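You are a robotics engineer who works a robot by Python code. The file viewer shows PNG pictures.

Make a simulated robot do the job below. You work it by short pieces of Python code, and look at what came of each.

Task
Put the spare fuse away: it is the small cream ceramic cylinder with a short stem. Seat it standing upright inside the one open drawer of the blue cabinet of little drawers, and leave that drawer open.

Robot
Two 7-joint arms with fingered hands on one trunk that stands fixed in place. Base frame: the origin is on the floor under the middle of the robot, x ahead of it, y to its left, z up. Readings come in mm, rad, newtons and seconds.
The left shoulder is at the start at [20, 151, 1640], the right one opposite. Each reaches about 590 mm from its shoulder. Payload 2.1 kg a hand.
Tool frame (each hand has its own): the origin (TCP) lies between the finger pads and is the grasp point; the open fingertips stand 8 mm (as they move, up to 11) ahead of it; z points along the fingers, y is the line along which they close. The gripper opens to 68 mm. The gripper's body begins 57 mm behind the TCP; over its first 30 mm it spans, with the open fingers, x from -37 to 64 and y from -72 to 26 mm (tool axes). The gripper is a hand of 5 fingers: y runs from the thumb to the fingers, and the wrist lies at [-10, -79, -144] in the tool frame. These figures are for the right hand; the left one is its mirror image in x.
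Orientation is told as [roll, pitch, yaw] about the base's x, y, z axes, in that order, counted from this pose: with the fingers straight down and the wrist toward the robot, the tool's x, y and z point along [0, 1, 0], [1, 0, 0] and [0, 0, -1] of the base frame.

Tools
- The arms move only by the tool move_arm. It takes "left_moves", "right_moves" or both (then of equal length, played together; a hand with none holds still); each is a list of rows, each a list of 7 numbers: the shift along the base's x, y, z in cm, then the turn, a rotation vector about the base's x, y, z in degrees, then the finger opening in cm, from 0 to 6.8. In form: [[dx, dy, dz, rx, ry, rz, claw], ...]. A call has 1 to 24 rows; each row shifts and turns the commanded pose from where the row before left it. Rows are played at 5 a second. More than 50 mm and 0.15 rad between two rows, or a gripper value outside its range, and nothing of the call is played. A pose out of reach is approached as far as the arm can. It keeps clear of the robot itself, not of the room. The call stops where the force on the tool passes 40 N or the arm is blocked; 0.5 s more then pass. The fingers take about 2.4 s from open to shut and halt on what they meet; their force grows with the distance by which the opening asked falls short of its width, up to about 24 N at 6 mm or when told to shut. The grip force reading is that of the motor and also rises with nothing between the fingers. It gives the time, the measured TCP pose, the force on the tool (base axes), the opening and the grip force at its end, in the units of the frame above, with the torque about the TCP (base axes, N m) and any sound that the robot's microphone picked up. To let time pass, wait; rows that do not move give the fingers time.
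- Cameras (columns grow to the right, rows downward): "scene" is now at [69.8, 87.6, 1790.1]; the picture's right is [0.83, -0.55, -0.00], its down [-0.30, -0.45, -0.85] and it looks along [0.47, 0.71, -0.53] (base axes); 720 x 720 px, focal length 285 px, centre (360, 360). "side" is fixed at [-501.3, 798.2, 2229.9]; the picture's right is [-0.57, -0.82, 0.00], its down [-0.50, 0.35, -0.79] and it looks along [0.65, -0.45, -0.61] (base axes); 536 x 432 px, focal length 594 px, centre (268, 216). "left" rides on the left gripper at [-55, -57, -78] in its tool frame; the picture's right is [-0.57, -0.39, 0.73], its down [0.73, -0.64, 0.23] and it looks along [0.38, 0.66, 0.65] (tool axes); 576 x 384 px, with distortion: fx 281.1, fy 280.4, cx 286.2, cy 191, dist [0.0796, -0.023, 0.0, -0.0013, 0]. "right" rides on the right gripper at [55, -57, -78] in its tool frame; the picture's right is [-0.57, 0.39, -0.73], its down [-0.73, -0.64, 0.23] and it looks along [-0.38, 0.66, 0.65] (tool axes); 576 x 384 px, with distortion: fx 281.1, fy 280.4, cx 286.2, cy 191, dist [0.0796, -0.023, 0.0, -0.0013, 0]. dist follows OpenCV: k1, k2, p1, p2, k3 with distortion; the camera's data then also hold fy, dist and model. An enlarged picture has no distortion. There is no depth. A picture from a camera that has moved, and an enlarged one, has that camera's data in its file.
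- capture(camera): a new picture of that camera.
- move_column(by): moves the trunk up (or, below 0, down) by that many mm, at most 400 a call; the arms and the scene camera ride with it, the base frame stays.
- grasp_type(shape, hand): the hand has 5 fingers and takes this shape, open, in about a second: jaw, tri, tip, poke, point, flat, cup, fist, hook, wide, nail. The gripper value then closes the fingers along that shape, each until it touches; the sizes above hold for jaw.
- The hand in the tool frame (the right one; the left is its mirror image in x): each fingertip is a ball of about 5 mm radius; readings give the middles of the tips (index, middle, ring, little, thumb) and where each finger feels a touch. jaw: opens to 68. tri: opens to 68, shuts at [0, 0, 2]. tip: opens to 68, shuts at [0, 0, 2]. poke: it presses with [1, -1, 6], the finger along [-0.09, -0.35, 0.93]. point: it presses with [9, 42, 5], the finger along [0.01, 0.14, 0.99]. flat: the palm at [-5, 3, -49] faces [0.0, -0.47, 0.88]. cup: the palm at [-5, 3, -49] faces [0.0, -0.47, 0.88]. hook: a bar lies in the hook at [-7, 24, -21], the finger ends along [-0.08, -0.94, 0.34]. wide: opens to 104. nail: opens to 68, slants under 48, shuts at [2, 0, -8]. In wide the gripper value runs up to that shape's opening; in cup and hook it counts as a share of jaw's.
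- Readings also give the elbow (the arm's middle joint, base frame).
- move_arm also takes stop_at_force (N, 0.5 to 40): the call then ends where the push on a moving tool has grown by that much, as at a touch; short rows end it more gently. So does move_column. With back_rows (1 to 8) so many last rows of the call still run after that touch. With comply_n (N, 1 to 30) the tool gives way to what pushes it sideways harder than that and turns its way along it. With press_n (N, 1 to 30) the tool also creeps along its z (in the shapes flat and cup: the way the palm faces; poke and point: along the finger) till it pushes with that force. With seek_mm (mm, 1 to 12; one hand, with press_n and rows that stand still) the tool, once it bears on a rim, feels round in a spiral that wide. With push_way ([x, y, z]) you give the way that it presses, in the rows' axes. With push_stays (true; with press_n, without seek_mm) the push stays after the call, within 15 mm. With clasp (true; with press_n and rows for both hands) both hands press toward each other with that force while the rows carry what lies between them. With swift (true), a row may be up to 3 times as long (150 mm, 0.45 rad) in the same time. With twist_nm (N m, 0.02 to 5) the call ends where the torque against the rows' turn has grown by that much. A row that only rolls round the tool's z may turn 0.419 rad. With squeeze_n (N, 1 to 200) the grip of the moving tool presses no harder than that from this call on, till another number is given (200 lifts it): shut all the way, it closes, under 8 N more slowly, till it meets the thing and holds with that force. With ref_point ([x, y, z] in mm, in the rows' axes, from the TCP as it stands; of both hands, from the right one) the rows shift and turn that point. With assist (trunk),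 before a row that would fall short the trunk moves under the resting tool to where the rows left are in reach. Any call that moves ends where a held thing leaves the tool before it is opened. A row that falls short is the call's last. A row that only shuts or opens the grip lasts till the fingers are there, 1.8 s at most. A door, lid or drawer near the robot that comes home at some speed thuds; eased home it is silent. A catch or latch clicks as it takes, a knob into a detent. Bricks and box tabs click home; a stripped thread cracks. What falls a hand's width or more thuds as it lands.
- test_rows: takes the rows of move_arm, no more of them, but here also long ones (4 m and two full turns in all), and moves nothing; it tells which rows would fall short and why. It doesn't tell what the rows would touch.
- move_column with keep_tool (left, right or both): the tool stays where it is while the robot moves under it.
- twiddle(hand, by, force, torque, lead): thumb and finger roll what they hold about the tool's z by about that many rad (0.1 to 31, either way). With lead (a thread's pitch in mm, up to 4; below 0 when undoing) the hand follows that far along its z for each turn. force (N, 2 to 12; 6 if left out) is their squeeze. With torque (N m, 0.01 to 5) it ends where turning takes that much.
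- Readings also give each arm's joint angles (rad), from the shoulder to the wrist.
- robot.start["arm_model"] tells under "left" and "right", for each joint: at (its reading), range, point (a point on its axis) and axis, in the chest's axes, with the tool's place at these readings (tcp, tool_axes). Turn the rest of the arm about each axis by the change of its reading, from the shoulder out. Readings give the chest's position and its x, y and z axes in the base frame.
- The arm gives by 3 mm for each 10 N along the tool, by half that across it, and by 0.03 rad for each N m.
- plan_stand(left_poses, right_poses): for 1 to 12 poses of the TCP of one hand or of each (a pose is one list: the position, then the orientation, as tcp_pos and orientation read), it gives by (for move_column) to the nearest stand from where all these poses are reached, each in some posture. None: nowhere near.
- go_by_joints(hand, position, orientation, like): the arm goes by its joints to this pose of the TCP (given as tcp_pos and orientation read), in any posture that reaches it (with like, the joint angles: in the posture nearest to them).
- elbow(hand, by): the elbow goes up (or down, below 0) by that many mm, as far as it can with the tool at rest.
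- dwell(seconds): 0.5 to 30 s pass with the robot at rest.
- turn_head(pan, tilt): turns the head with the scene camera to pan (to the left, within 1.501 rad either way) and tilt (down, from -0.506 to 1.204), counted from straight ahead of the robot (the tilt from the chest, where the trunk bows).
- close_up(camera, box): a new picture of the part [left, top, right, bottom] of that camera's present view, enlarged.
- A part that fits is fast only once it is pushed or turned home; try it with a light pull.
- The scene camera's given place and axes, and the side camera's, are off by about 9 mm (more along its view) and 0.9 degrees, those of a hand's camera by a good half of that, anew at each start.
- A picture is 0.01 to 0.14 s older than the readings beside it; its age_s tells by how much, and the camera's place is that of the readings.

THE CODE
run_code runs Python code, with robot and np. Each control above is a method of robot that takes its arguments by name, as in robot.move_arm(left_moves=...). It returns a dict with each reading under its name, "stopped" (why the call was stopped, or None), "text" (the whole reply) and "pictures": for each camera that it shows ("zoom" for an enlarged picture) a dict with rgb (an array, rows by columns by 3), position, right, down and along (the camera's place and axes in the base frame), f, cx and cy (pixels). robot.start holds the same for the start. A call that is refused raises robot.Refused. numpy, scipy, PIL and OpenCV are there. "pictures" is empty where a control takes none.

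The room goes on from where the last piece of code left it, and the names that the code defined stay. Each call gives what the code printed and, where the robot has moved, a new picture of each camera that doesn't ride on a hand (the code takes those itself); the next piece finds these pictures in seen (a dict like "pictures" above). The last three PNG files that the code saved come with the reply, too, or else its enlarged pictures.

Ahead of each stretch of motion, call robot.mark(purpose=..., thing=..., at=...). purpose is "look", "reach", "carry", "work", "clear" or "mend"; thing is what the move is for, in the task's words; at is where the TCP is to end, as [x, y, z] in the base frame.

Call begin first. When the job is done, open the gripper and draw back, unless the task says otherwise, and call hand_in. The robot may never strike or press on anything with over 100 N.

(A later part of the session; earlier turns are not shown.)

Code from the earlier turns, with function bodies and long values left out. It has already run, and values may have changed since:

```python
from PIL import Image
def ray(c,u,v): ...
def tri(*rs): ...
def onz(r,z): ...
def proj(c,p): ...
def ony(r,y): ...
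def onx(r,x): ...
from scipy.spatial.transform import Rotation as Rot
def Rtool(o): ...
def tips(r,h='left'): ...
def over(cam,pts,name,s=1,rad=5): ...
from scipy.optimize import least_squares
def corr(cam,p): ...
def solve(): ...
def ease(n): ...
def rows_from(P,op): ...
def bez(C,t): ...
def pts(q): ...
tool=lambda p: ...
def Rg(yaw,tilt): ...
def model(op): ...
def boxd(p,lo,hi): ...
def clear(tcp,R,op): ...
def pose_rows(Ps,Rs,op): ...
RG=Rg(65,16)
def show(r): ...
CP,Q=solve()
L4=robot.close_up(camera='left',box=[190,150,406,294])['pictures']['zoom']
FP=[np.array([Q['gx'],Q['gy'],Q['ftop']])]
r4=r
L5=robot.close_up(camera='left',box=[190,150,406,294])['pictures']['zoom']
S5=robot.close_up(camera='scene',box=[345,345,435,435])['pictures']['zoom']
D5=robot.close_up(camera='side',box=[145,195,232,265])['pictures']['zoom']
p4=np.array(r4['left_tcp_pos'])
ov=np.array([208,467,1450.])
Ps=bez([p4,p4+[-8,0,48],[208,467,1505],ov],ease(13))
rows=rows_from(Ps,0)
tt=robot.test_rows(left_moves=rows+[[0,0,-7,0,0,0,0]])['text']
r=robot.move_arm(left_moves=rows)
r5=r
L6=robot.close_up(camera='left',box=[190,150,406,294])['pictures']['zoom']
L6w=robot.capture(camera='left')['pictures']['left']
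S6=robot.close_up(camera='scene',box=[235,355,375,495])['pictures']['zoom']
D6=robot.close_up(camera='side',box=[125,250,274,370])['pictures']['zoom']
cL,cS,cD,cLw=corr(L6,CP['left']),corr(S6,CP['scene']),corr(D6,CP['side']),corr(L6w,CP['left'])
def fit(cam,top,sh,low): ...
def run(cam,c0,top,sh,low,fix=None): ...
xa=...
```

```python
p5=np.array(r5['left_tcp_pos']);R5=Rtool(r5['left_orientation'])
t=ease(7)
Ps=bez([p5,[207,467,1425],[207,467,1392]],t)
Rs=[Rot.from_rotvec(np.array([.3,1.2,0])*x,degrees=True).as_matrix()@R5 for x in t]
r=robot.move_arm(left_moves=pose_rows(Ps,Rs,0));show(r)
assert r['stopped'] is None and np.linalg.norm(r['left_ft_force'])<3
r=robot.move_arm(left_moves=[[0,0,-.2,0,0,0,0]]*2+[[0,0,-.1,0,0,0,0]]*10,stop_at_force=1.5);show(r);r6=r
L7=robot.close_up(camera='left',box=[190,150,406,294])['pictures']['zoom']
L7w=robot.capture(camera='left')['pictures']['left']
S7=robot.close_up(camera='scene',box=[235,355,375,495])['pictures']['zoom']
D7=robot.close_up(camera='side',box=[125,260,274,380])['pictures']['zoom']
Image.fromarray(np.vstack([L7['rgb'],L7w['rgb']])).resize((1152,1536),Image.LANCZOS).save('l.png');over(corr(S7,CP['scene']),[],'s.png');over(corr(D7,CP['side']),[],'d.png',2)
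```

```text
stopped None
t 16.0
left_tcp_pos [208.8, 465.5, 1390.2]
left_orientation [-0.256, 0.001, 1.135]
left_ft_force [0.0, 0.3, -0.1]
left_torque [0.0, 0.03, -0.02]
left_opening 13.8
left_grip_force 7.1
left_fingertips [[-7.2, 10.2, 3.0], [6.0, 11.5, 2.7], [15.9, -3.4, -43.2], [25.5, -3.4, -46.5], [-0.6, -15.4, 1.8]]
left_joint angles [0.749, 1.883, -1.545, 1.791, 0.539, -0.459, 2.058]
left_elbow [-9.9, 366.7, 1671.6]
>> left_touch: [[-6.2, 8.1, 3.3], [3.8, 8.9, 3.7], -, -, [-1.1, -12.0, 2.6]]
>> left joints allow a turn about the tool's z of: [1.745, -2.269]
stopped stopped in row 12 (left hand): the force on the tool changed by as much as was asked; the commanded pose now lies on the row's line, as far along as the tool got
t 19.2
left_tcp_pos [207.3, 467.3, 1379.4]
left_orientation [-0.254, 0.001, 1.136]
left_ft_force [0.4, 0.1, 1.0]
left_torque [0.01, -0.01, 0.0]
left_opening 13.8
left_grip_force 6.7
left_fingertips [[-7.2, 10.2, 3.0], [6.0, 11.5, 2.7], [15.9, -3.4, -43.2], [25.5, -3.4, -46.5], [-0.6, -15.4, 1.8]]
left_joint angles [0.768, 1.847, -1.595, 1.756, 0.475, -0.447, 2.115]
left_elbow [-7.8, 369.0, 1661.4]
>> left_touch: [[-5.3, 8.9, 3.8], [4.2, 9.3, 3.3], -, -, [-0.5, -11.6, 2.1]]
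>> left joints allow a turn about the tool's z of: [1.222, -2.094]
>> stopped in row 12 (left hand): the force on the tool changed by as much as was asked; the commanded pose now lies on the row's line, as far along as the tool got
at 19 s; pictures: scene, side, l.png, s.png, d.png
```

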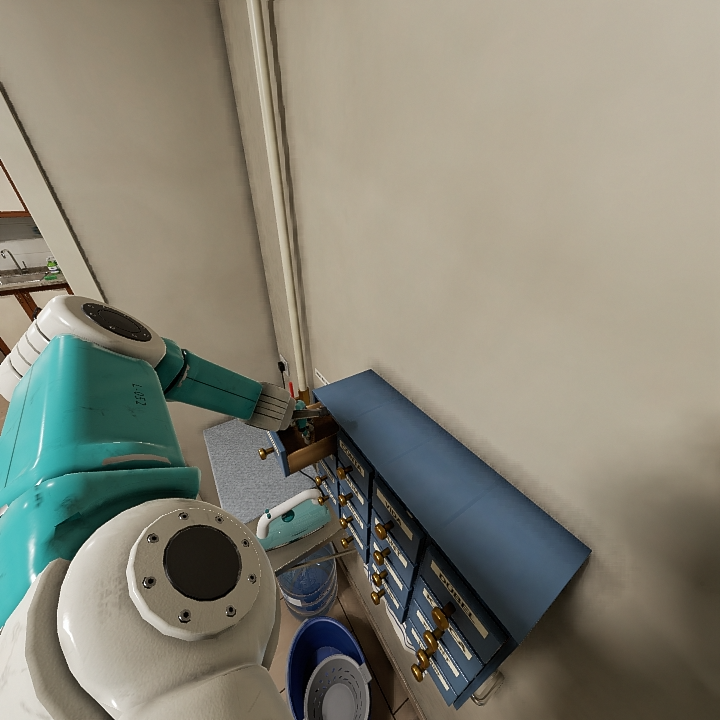

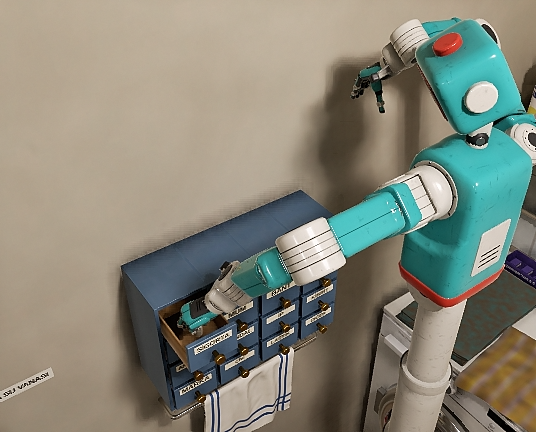

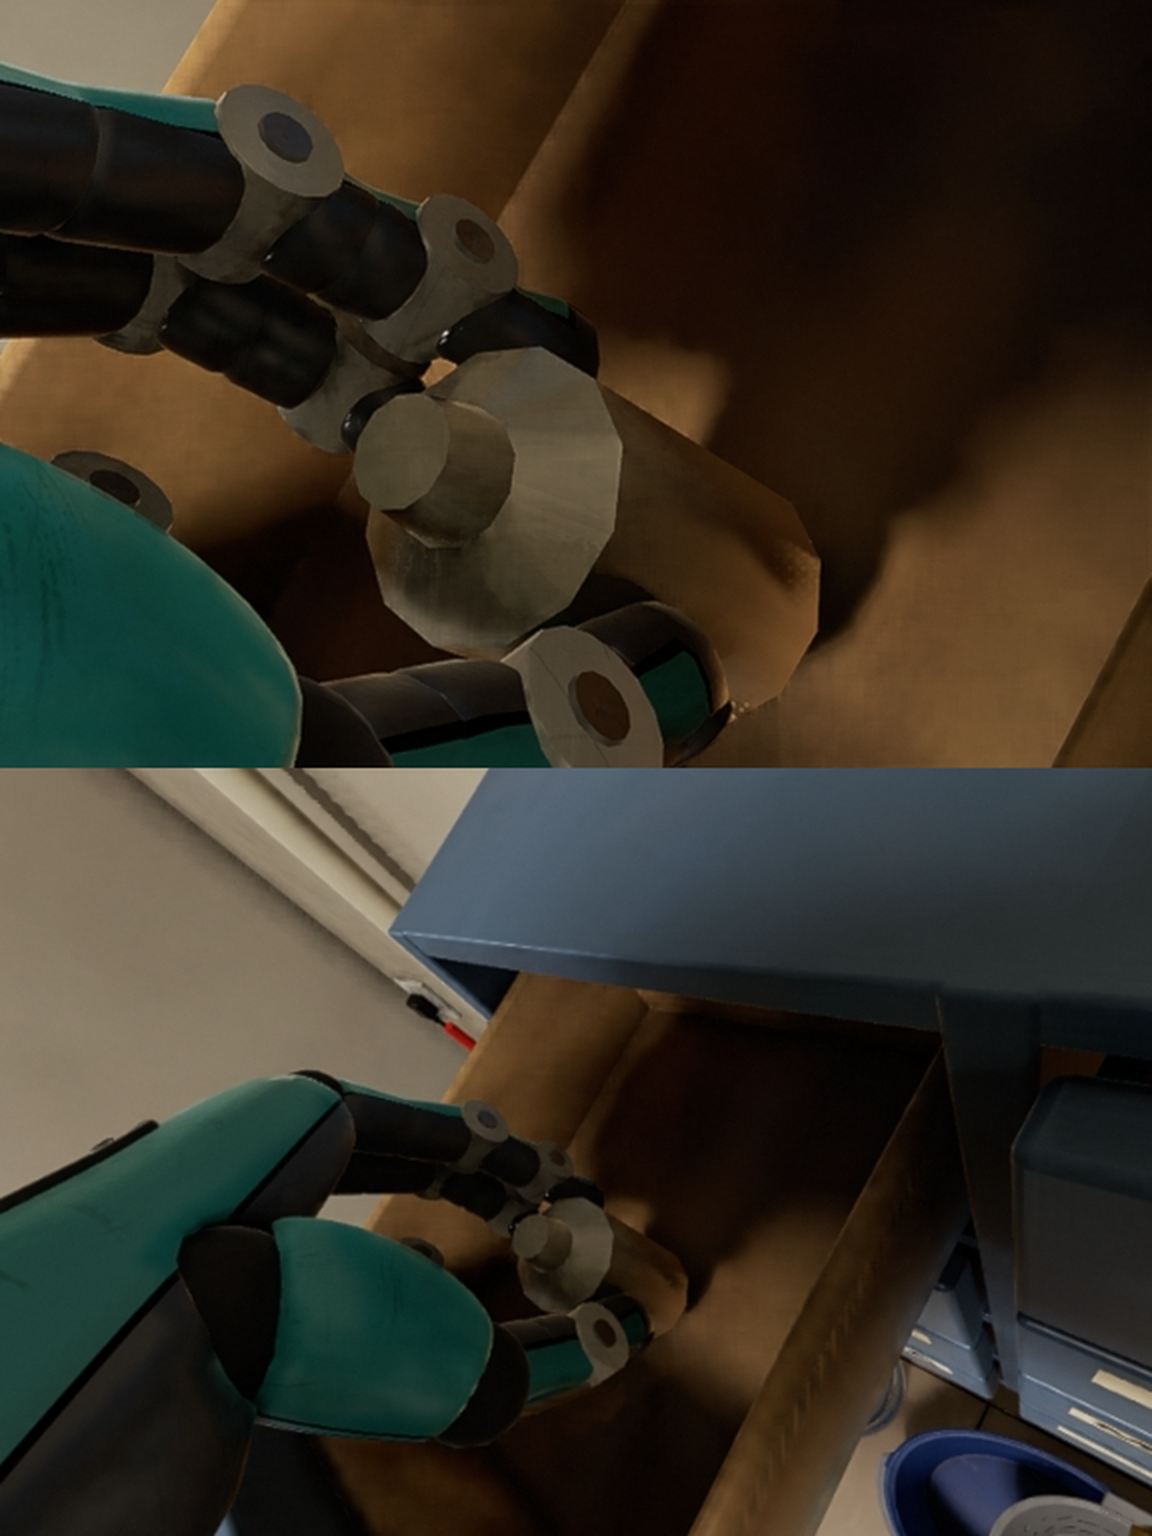

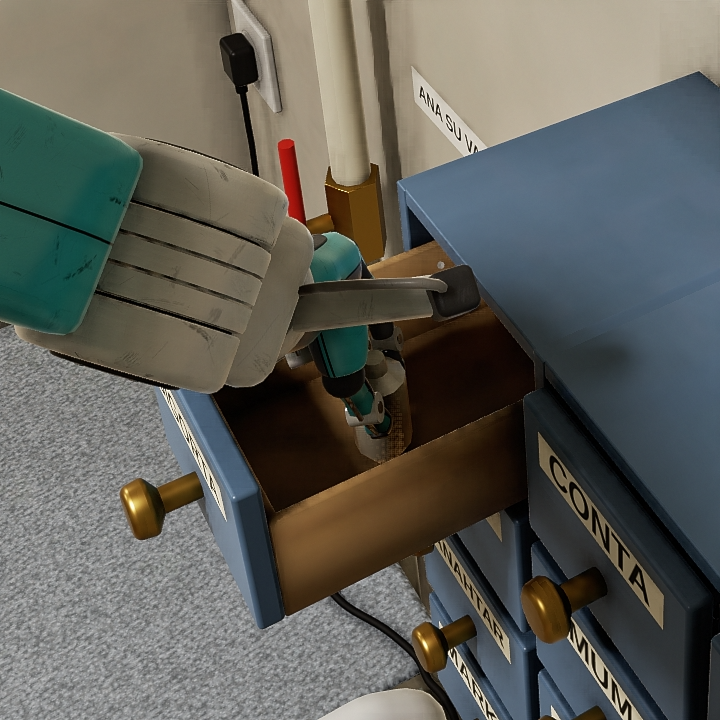

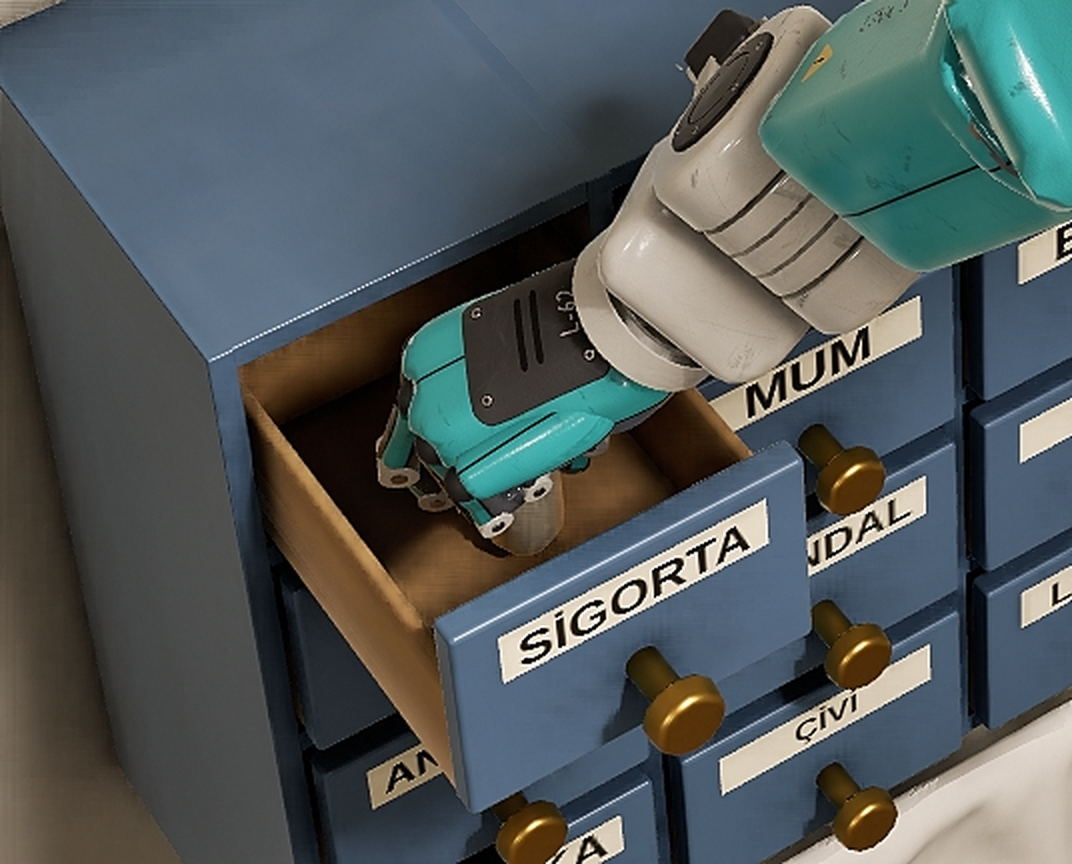

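```python
c7=corr(L7,CP['left'])
xc=run(c7,[207,467,1384],(402,451),[(484,351),(542,346),(598,381),(623,448),(615,529),(574,601),(436,648),(384,600),(367,528)],[(793,501),(819,561),(818,632),(780,691)],xa[6:])
print('shoulder drop',xa[2]-xc[2])
for z in (1340,1343,1346,1349):
    print(z,onz(ray(c7,314,0),z),onz(ray(c7,250,107.5),z),'| above',onz(ray(cL,445,99),z),onz(ray(cL,371,234),z))
D8=robot.close_up(camera='side',box=[170,305,226,350])['pictures']['zoom']
im=(255*(D8['rgb']/255.)**.6).astype(np.uint8);Image.fromarray(im).resize((1072,864),Image.LANCZOS).save('d.png')
p6=np.array(r6['left_tcp_pos']);R6=Rtool(r6['left_orientation']);print(clear(p6,R6,36))
```

```text
63.03641116243129 [ 208.4  468.3 1382.5] [ 0.5 -0.  11.8] []
shoulder drop 71.82556497045061
1340 [ 262.1  519.9 1340. ] [ 232.5  520.7 1340. ] | above [ 268.   518.3 1340. ] [ 220.8  518.  1340. ]
1343 [ 261.   517.1 1343. ] [ 232.   517.9 1343. ] | above [ 267.1  516.5 1343. ] [ 220.6  516.3 1343. ]
1346 [ 259.8  514.3 1346. ] [ 231.6  515.  1346. ] | above [ 266.3  514.7 1346. ] [ 220.5  514.5 1346. ]
1349 [ 258.7  511.5 1349. ] [ 231.2  512.2 1349. ] | above [ 265.4  513.  1349. ] [ 220.3  512.8 1349. ]
{'wall': 170.8, 'top': 25.5, 'front': 15.4, 'frontin': 12.9, 'L': 5.6, 'R': 9.8, 'next': 48.5}
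at 19 s; pictures: d.png
```

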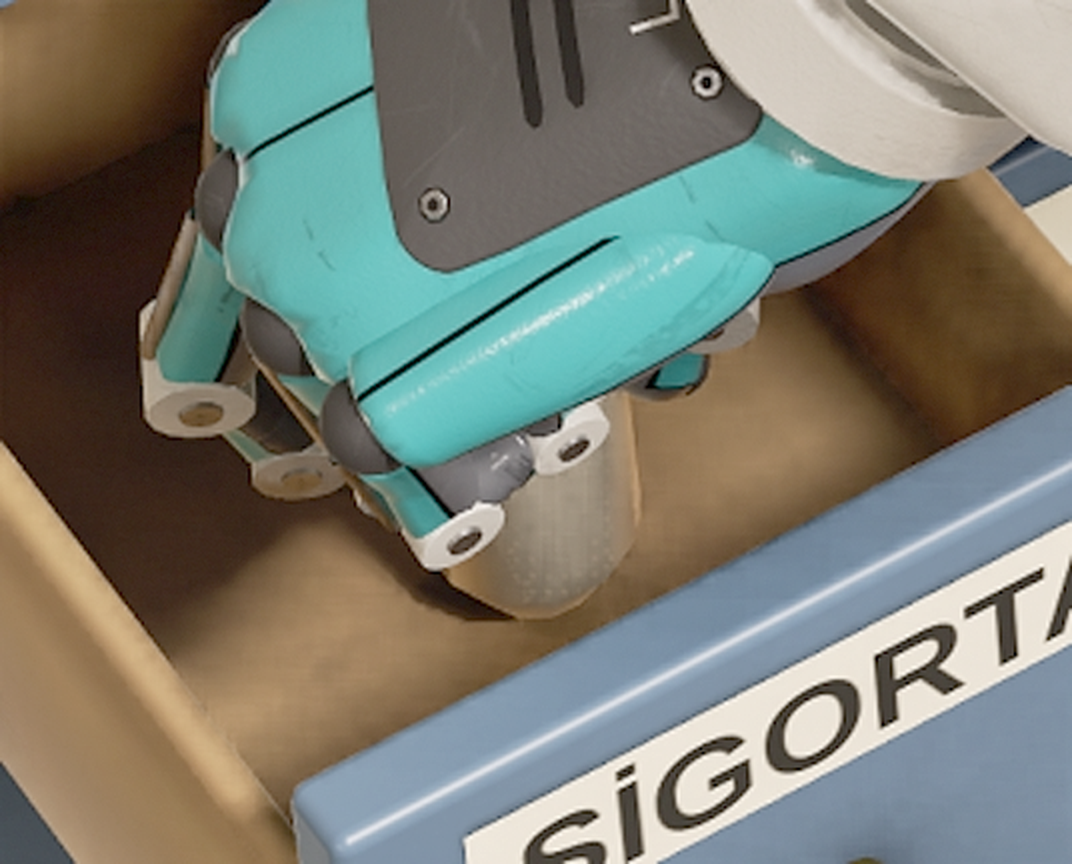

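```python
robot.mark(purpose='clear',thing='spare fuse',at=[205,455,1530])
r=robot.move_arm(left_moves=[[0,0,0,0,0,0,o] for o in (1.8,2.3,2.8,3.4)]);show(r);r7=r
L8=robot.close_up(camera='left',box=[190,150,406,294])['pictures']['zoom']
D8=robot.close_up(camera='side',box=[160,295,247,365])['pictures']['zoom']
over(L8,[],'l.png',2);over(D8,[],'d.png',2)
```

```text
stopped None
t 20.7
left_tcp_pos [207.2, 467.4, 1379.3]
left_orientation [-0.254, 0.001, 1.136]
left_ft_force [-0.4, -0.9, 0.1]
left_torque [0.01, -0.01, 0.02]
left_opening 33.4
left_grip_force 0.1
left_fingertips [[-6.3, 21.8, 3.4], [6.9, 21.6, 2.6], [15.6, -4.6, -37.4], [23.9, -5.4, -40.4], [-0.4, -21.5, 2.3]]
left_joint angles [0.77, 1.847, -1.597, 1.758, 0.473, -0.447, 2.117]
left_elbow [-7.8, 369.0, 1661.4]
>> left_mean force: [-0.2, -0.16, 0.27]
>> left joints allow a turn about the tool's z of: [1.222, -2.094]
at 21 s; pictures: scene, side, l.png, d.png
```

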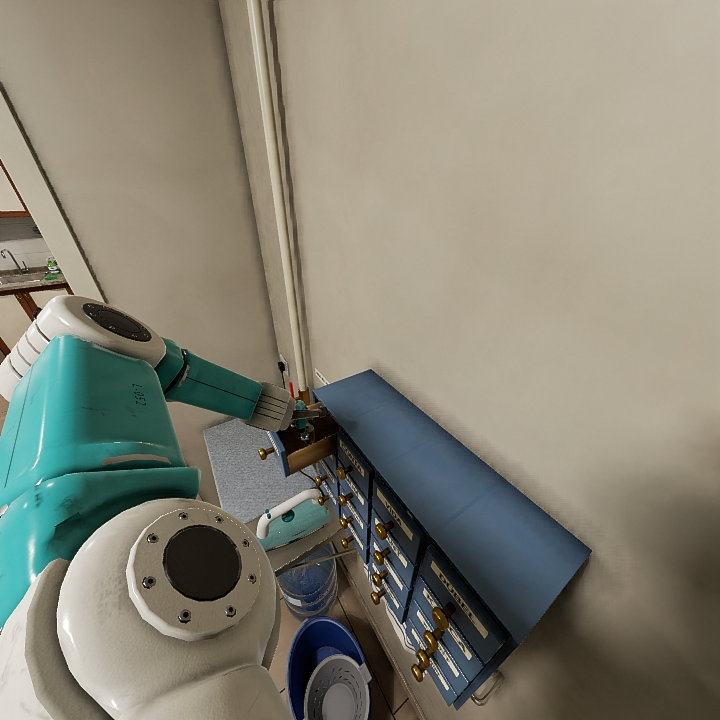

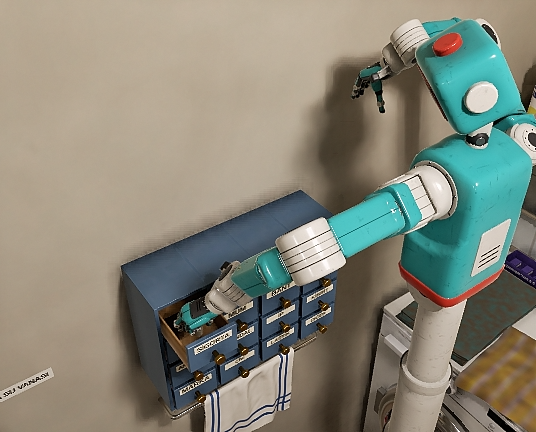

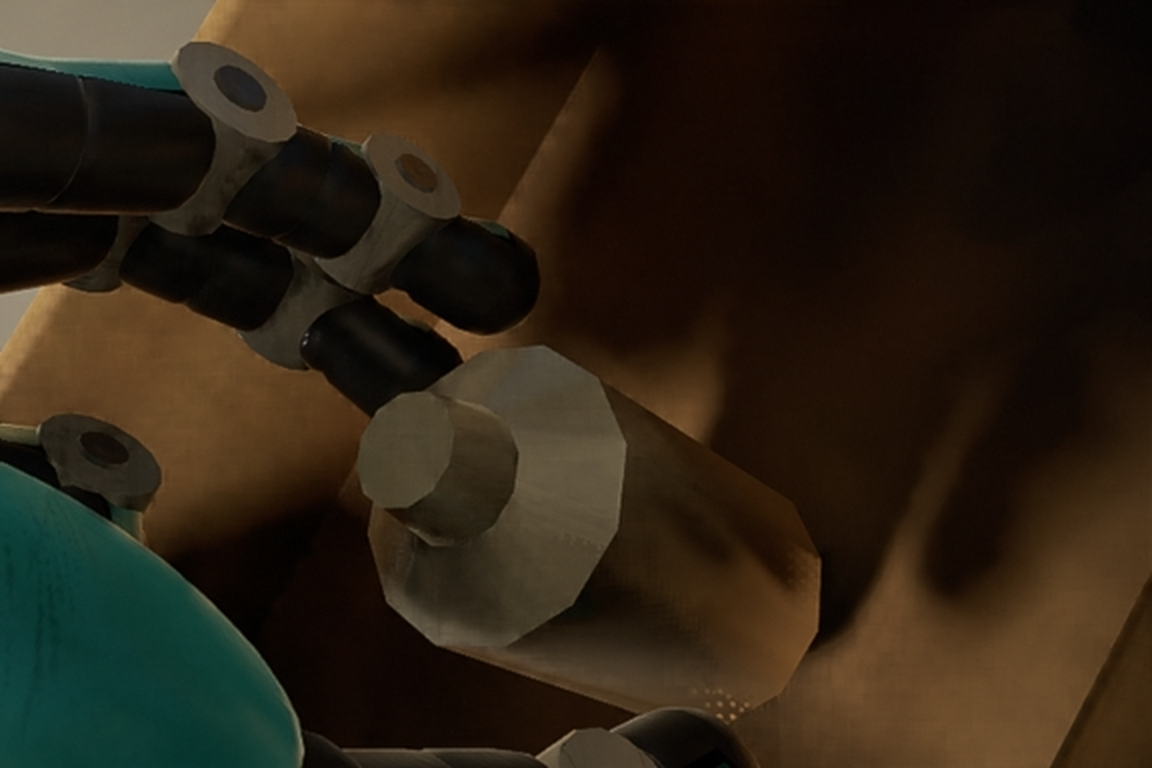

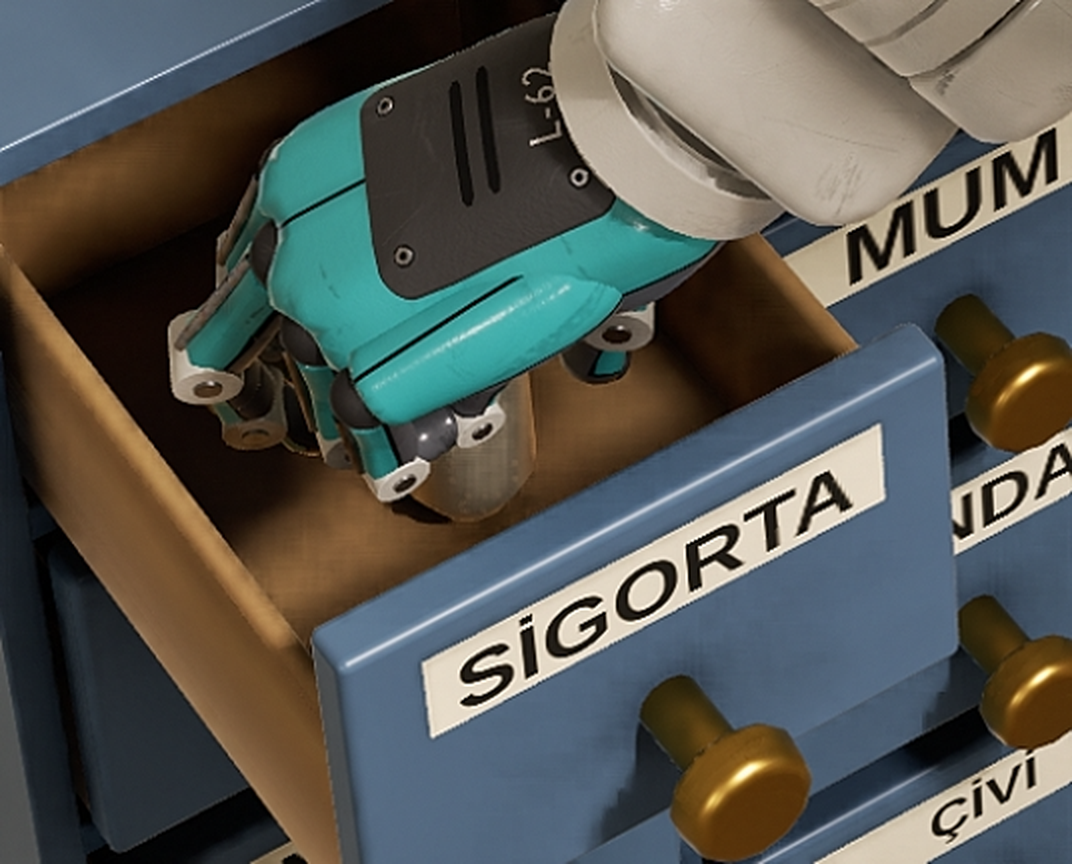

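```python
dz=[.2,.4,.6,.8,1.2,1.8,2.4,2.6,2.4,1.8,1.0,.4]
op=[3.4,3.4,3.4,3.4,3.4,3.4,4.0,4.6,5.2,5.8,6.3,6.8]
rows=[[0,0,z,0,0,0,o] for z,o in zip(dz,op)]
tt=robot.test_rows(left_moves=rows)['text'];print(tt);assert 'every row is in reach' in tt
robot.mark(purpose='clear',thing='spare fuse',at=[207,467,1535])
r=robot.move_arm(left_moves=rows);show(r)
S9=robot.close_up(camera='scene',box=[245,375,365,495])['pictures']['zoom']
D9=robot.close_up(camera='side',box=[148,280,248,380])['pictures']['zoom']
print(proj(corr(S9,CP['scene']),[208.5,466.5,1397.5]),proj(corr(D9,CP['side']),[208.5,466.5,1397.5]))
```

```text
every row is in reach
left fingertips at the last pose, as now bent (base frame): [[224.0, 483.0, 1534.0], [214.0, 489.0, 1531.0], [185.0, 474.0, 1567.0], [177.0, 476.0, 1569.0], [200.0, 447.0, 1533.0]]
stopped None
t 23.7
left_tcp_pos [209.0, 466.8, 1536.2]
left_orientation [-0.256, 0.001, 1.136]
left_ft_force [-0.4, 0.0, 0.3]
left_torque [0.04, 0.02, 0.03]
left_opening 65.5
left_grip_force 0.0
left_fingertips [[-6.6, 38.6, 1.9], [6.3, 39.0, 3.4], [15.6, -4.6, -37.4], [23.9, -5.4, -40.4], [0.4, -38.4, 1.2]]
left_joint angles [0.478, 2.325, -1.035, 1.909, 1.515, -0.482, 1.33]
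left_elbow [-31.9, 323.9, 1766.1]
>> left joints allow a turn about the tool's z of: [2.094, -2.269]
[365.2 298.4] [260.7 163.2]
at 24 s; pictures: scene, side, 068_zoom.png, 069_zoom.png
```

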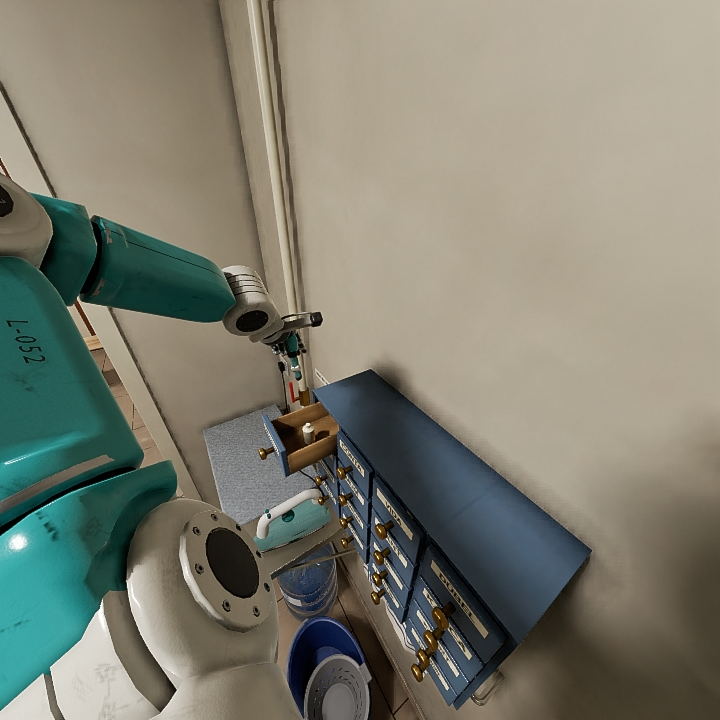

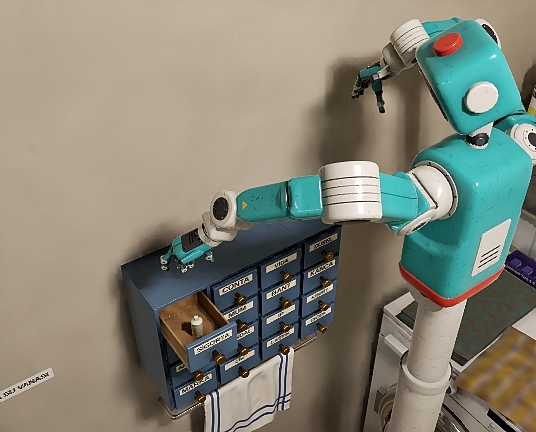

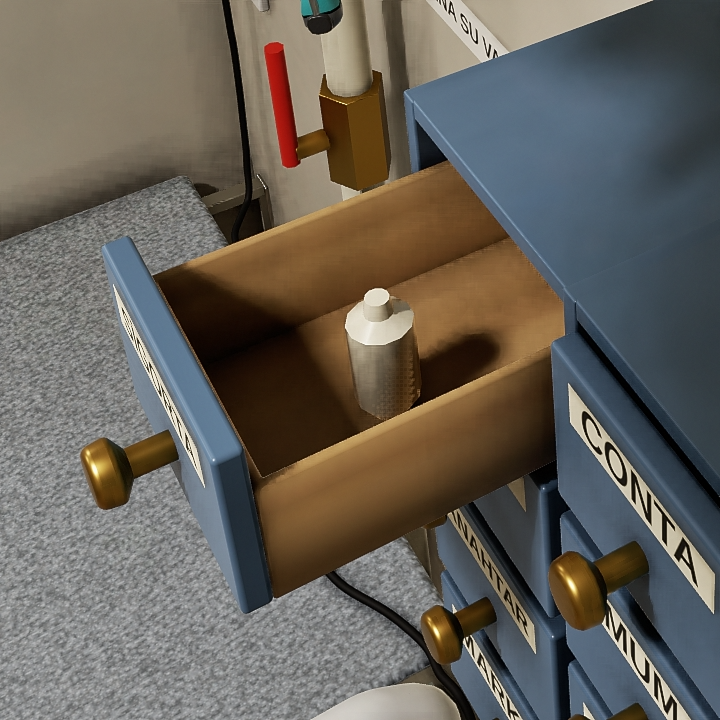

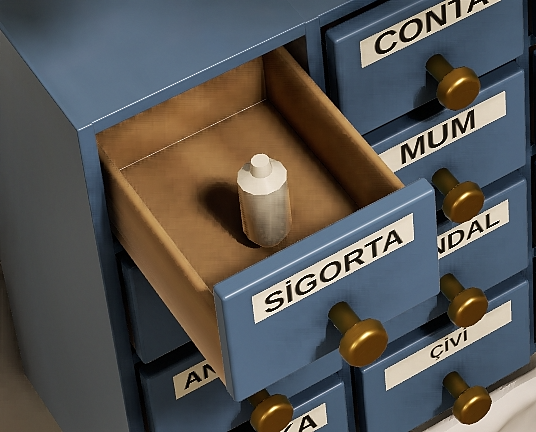

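Request:
hand_in()

```text
Handed in.
```

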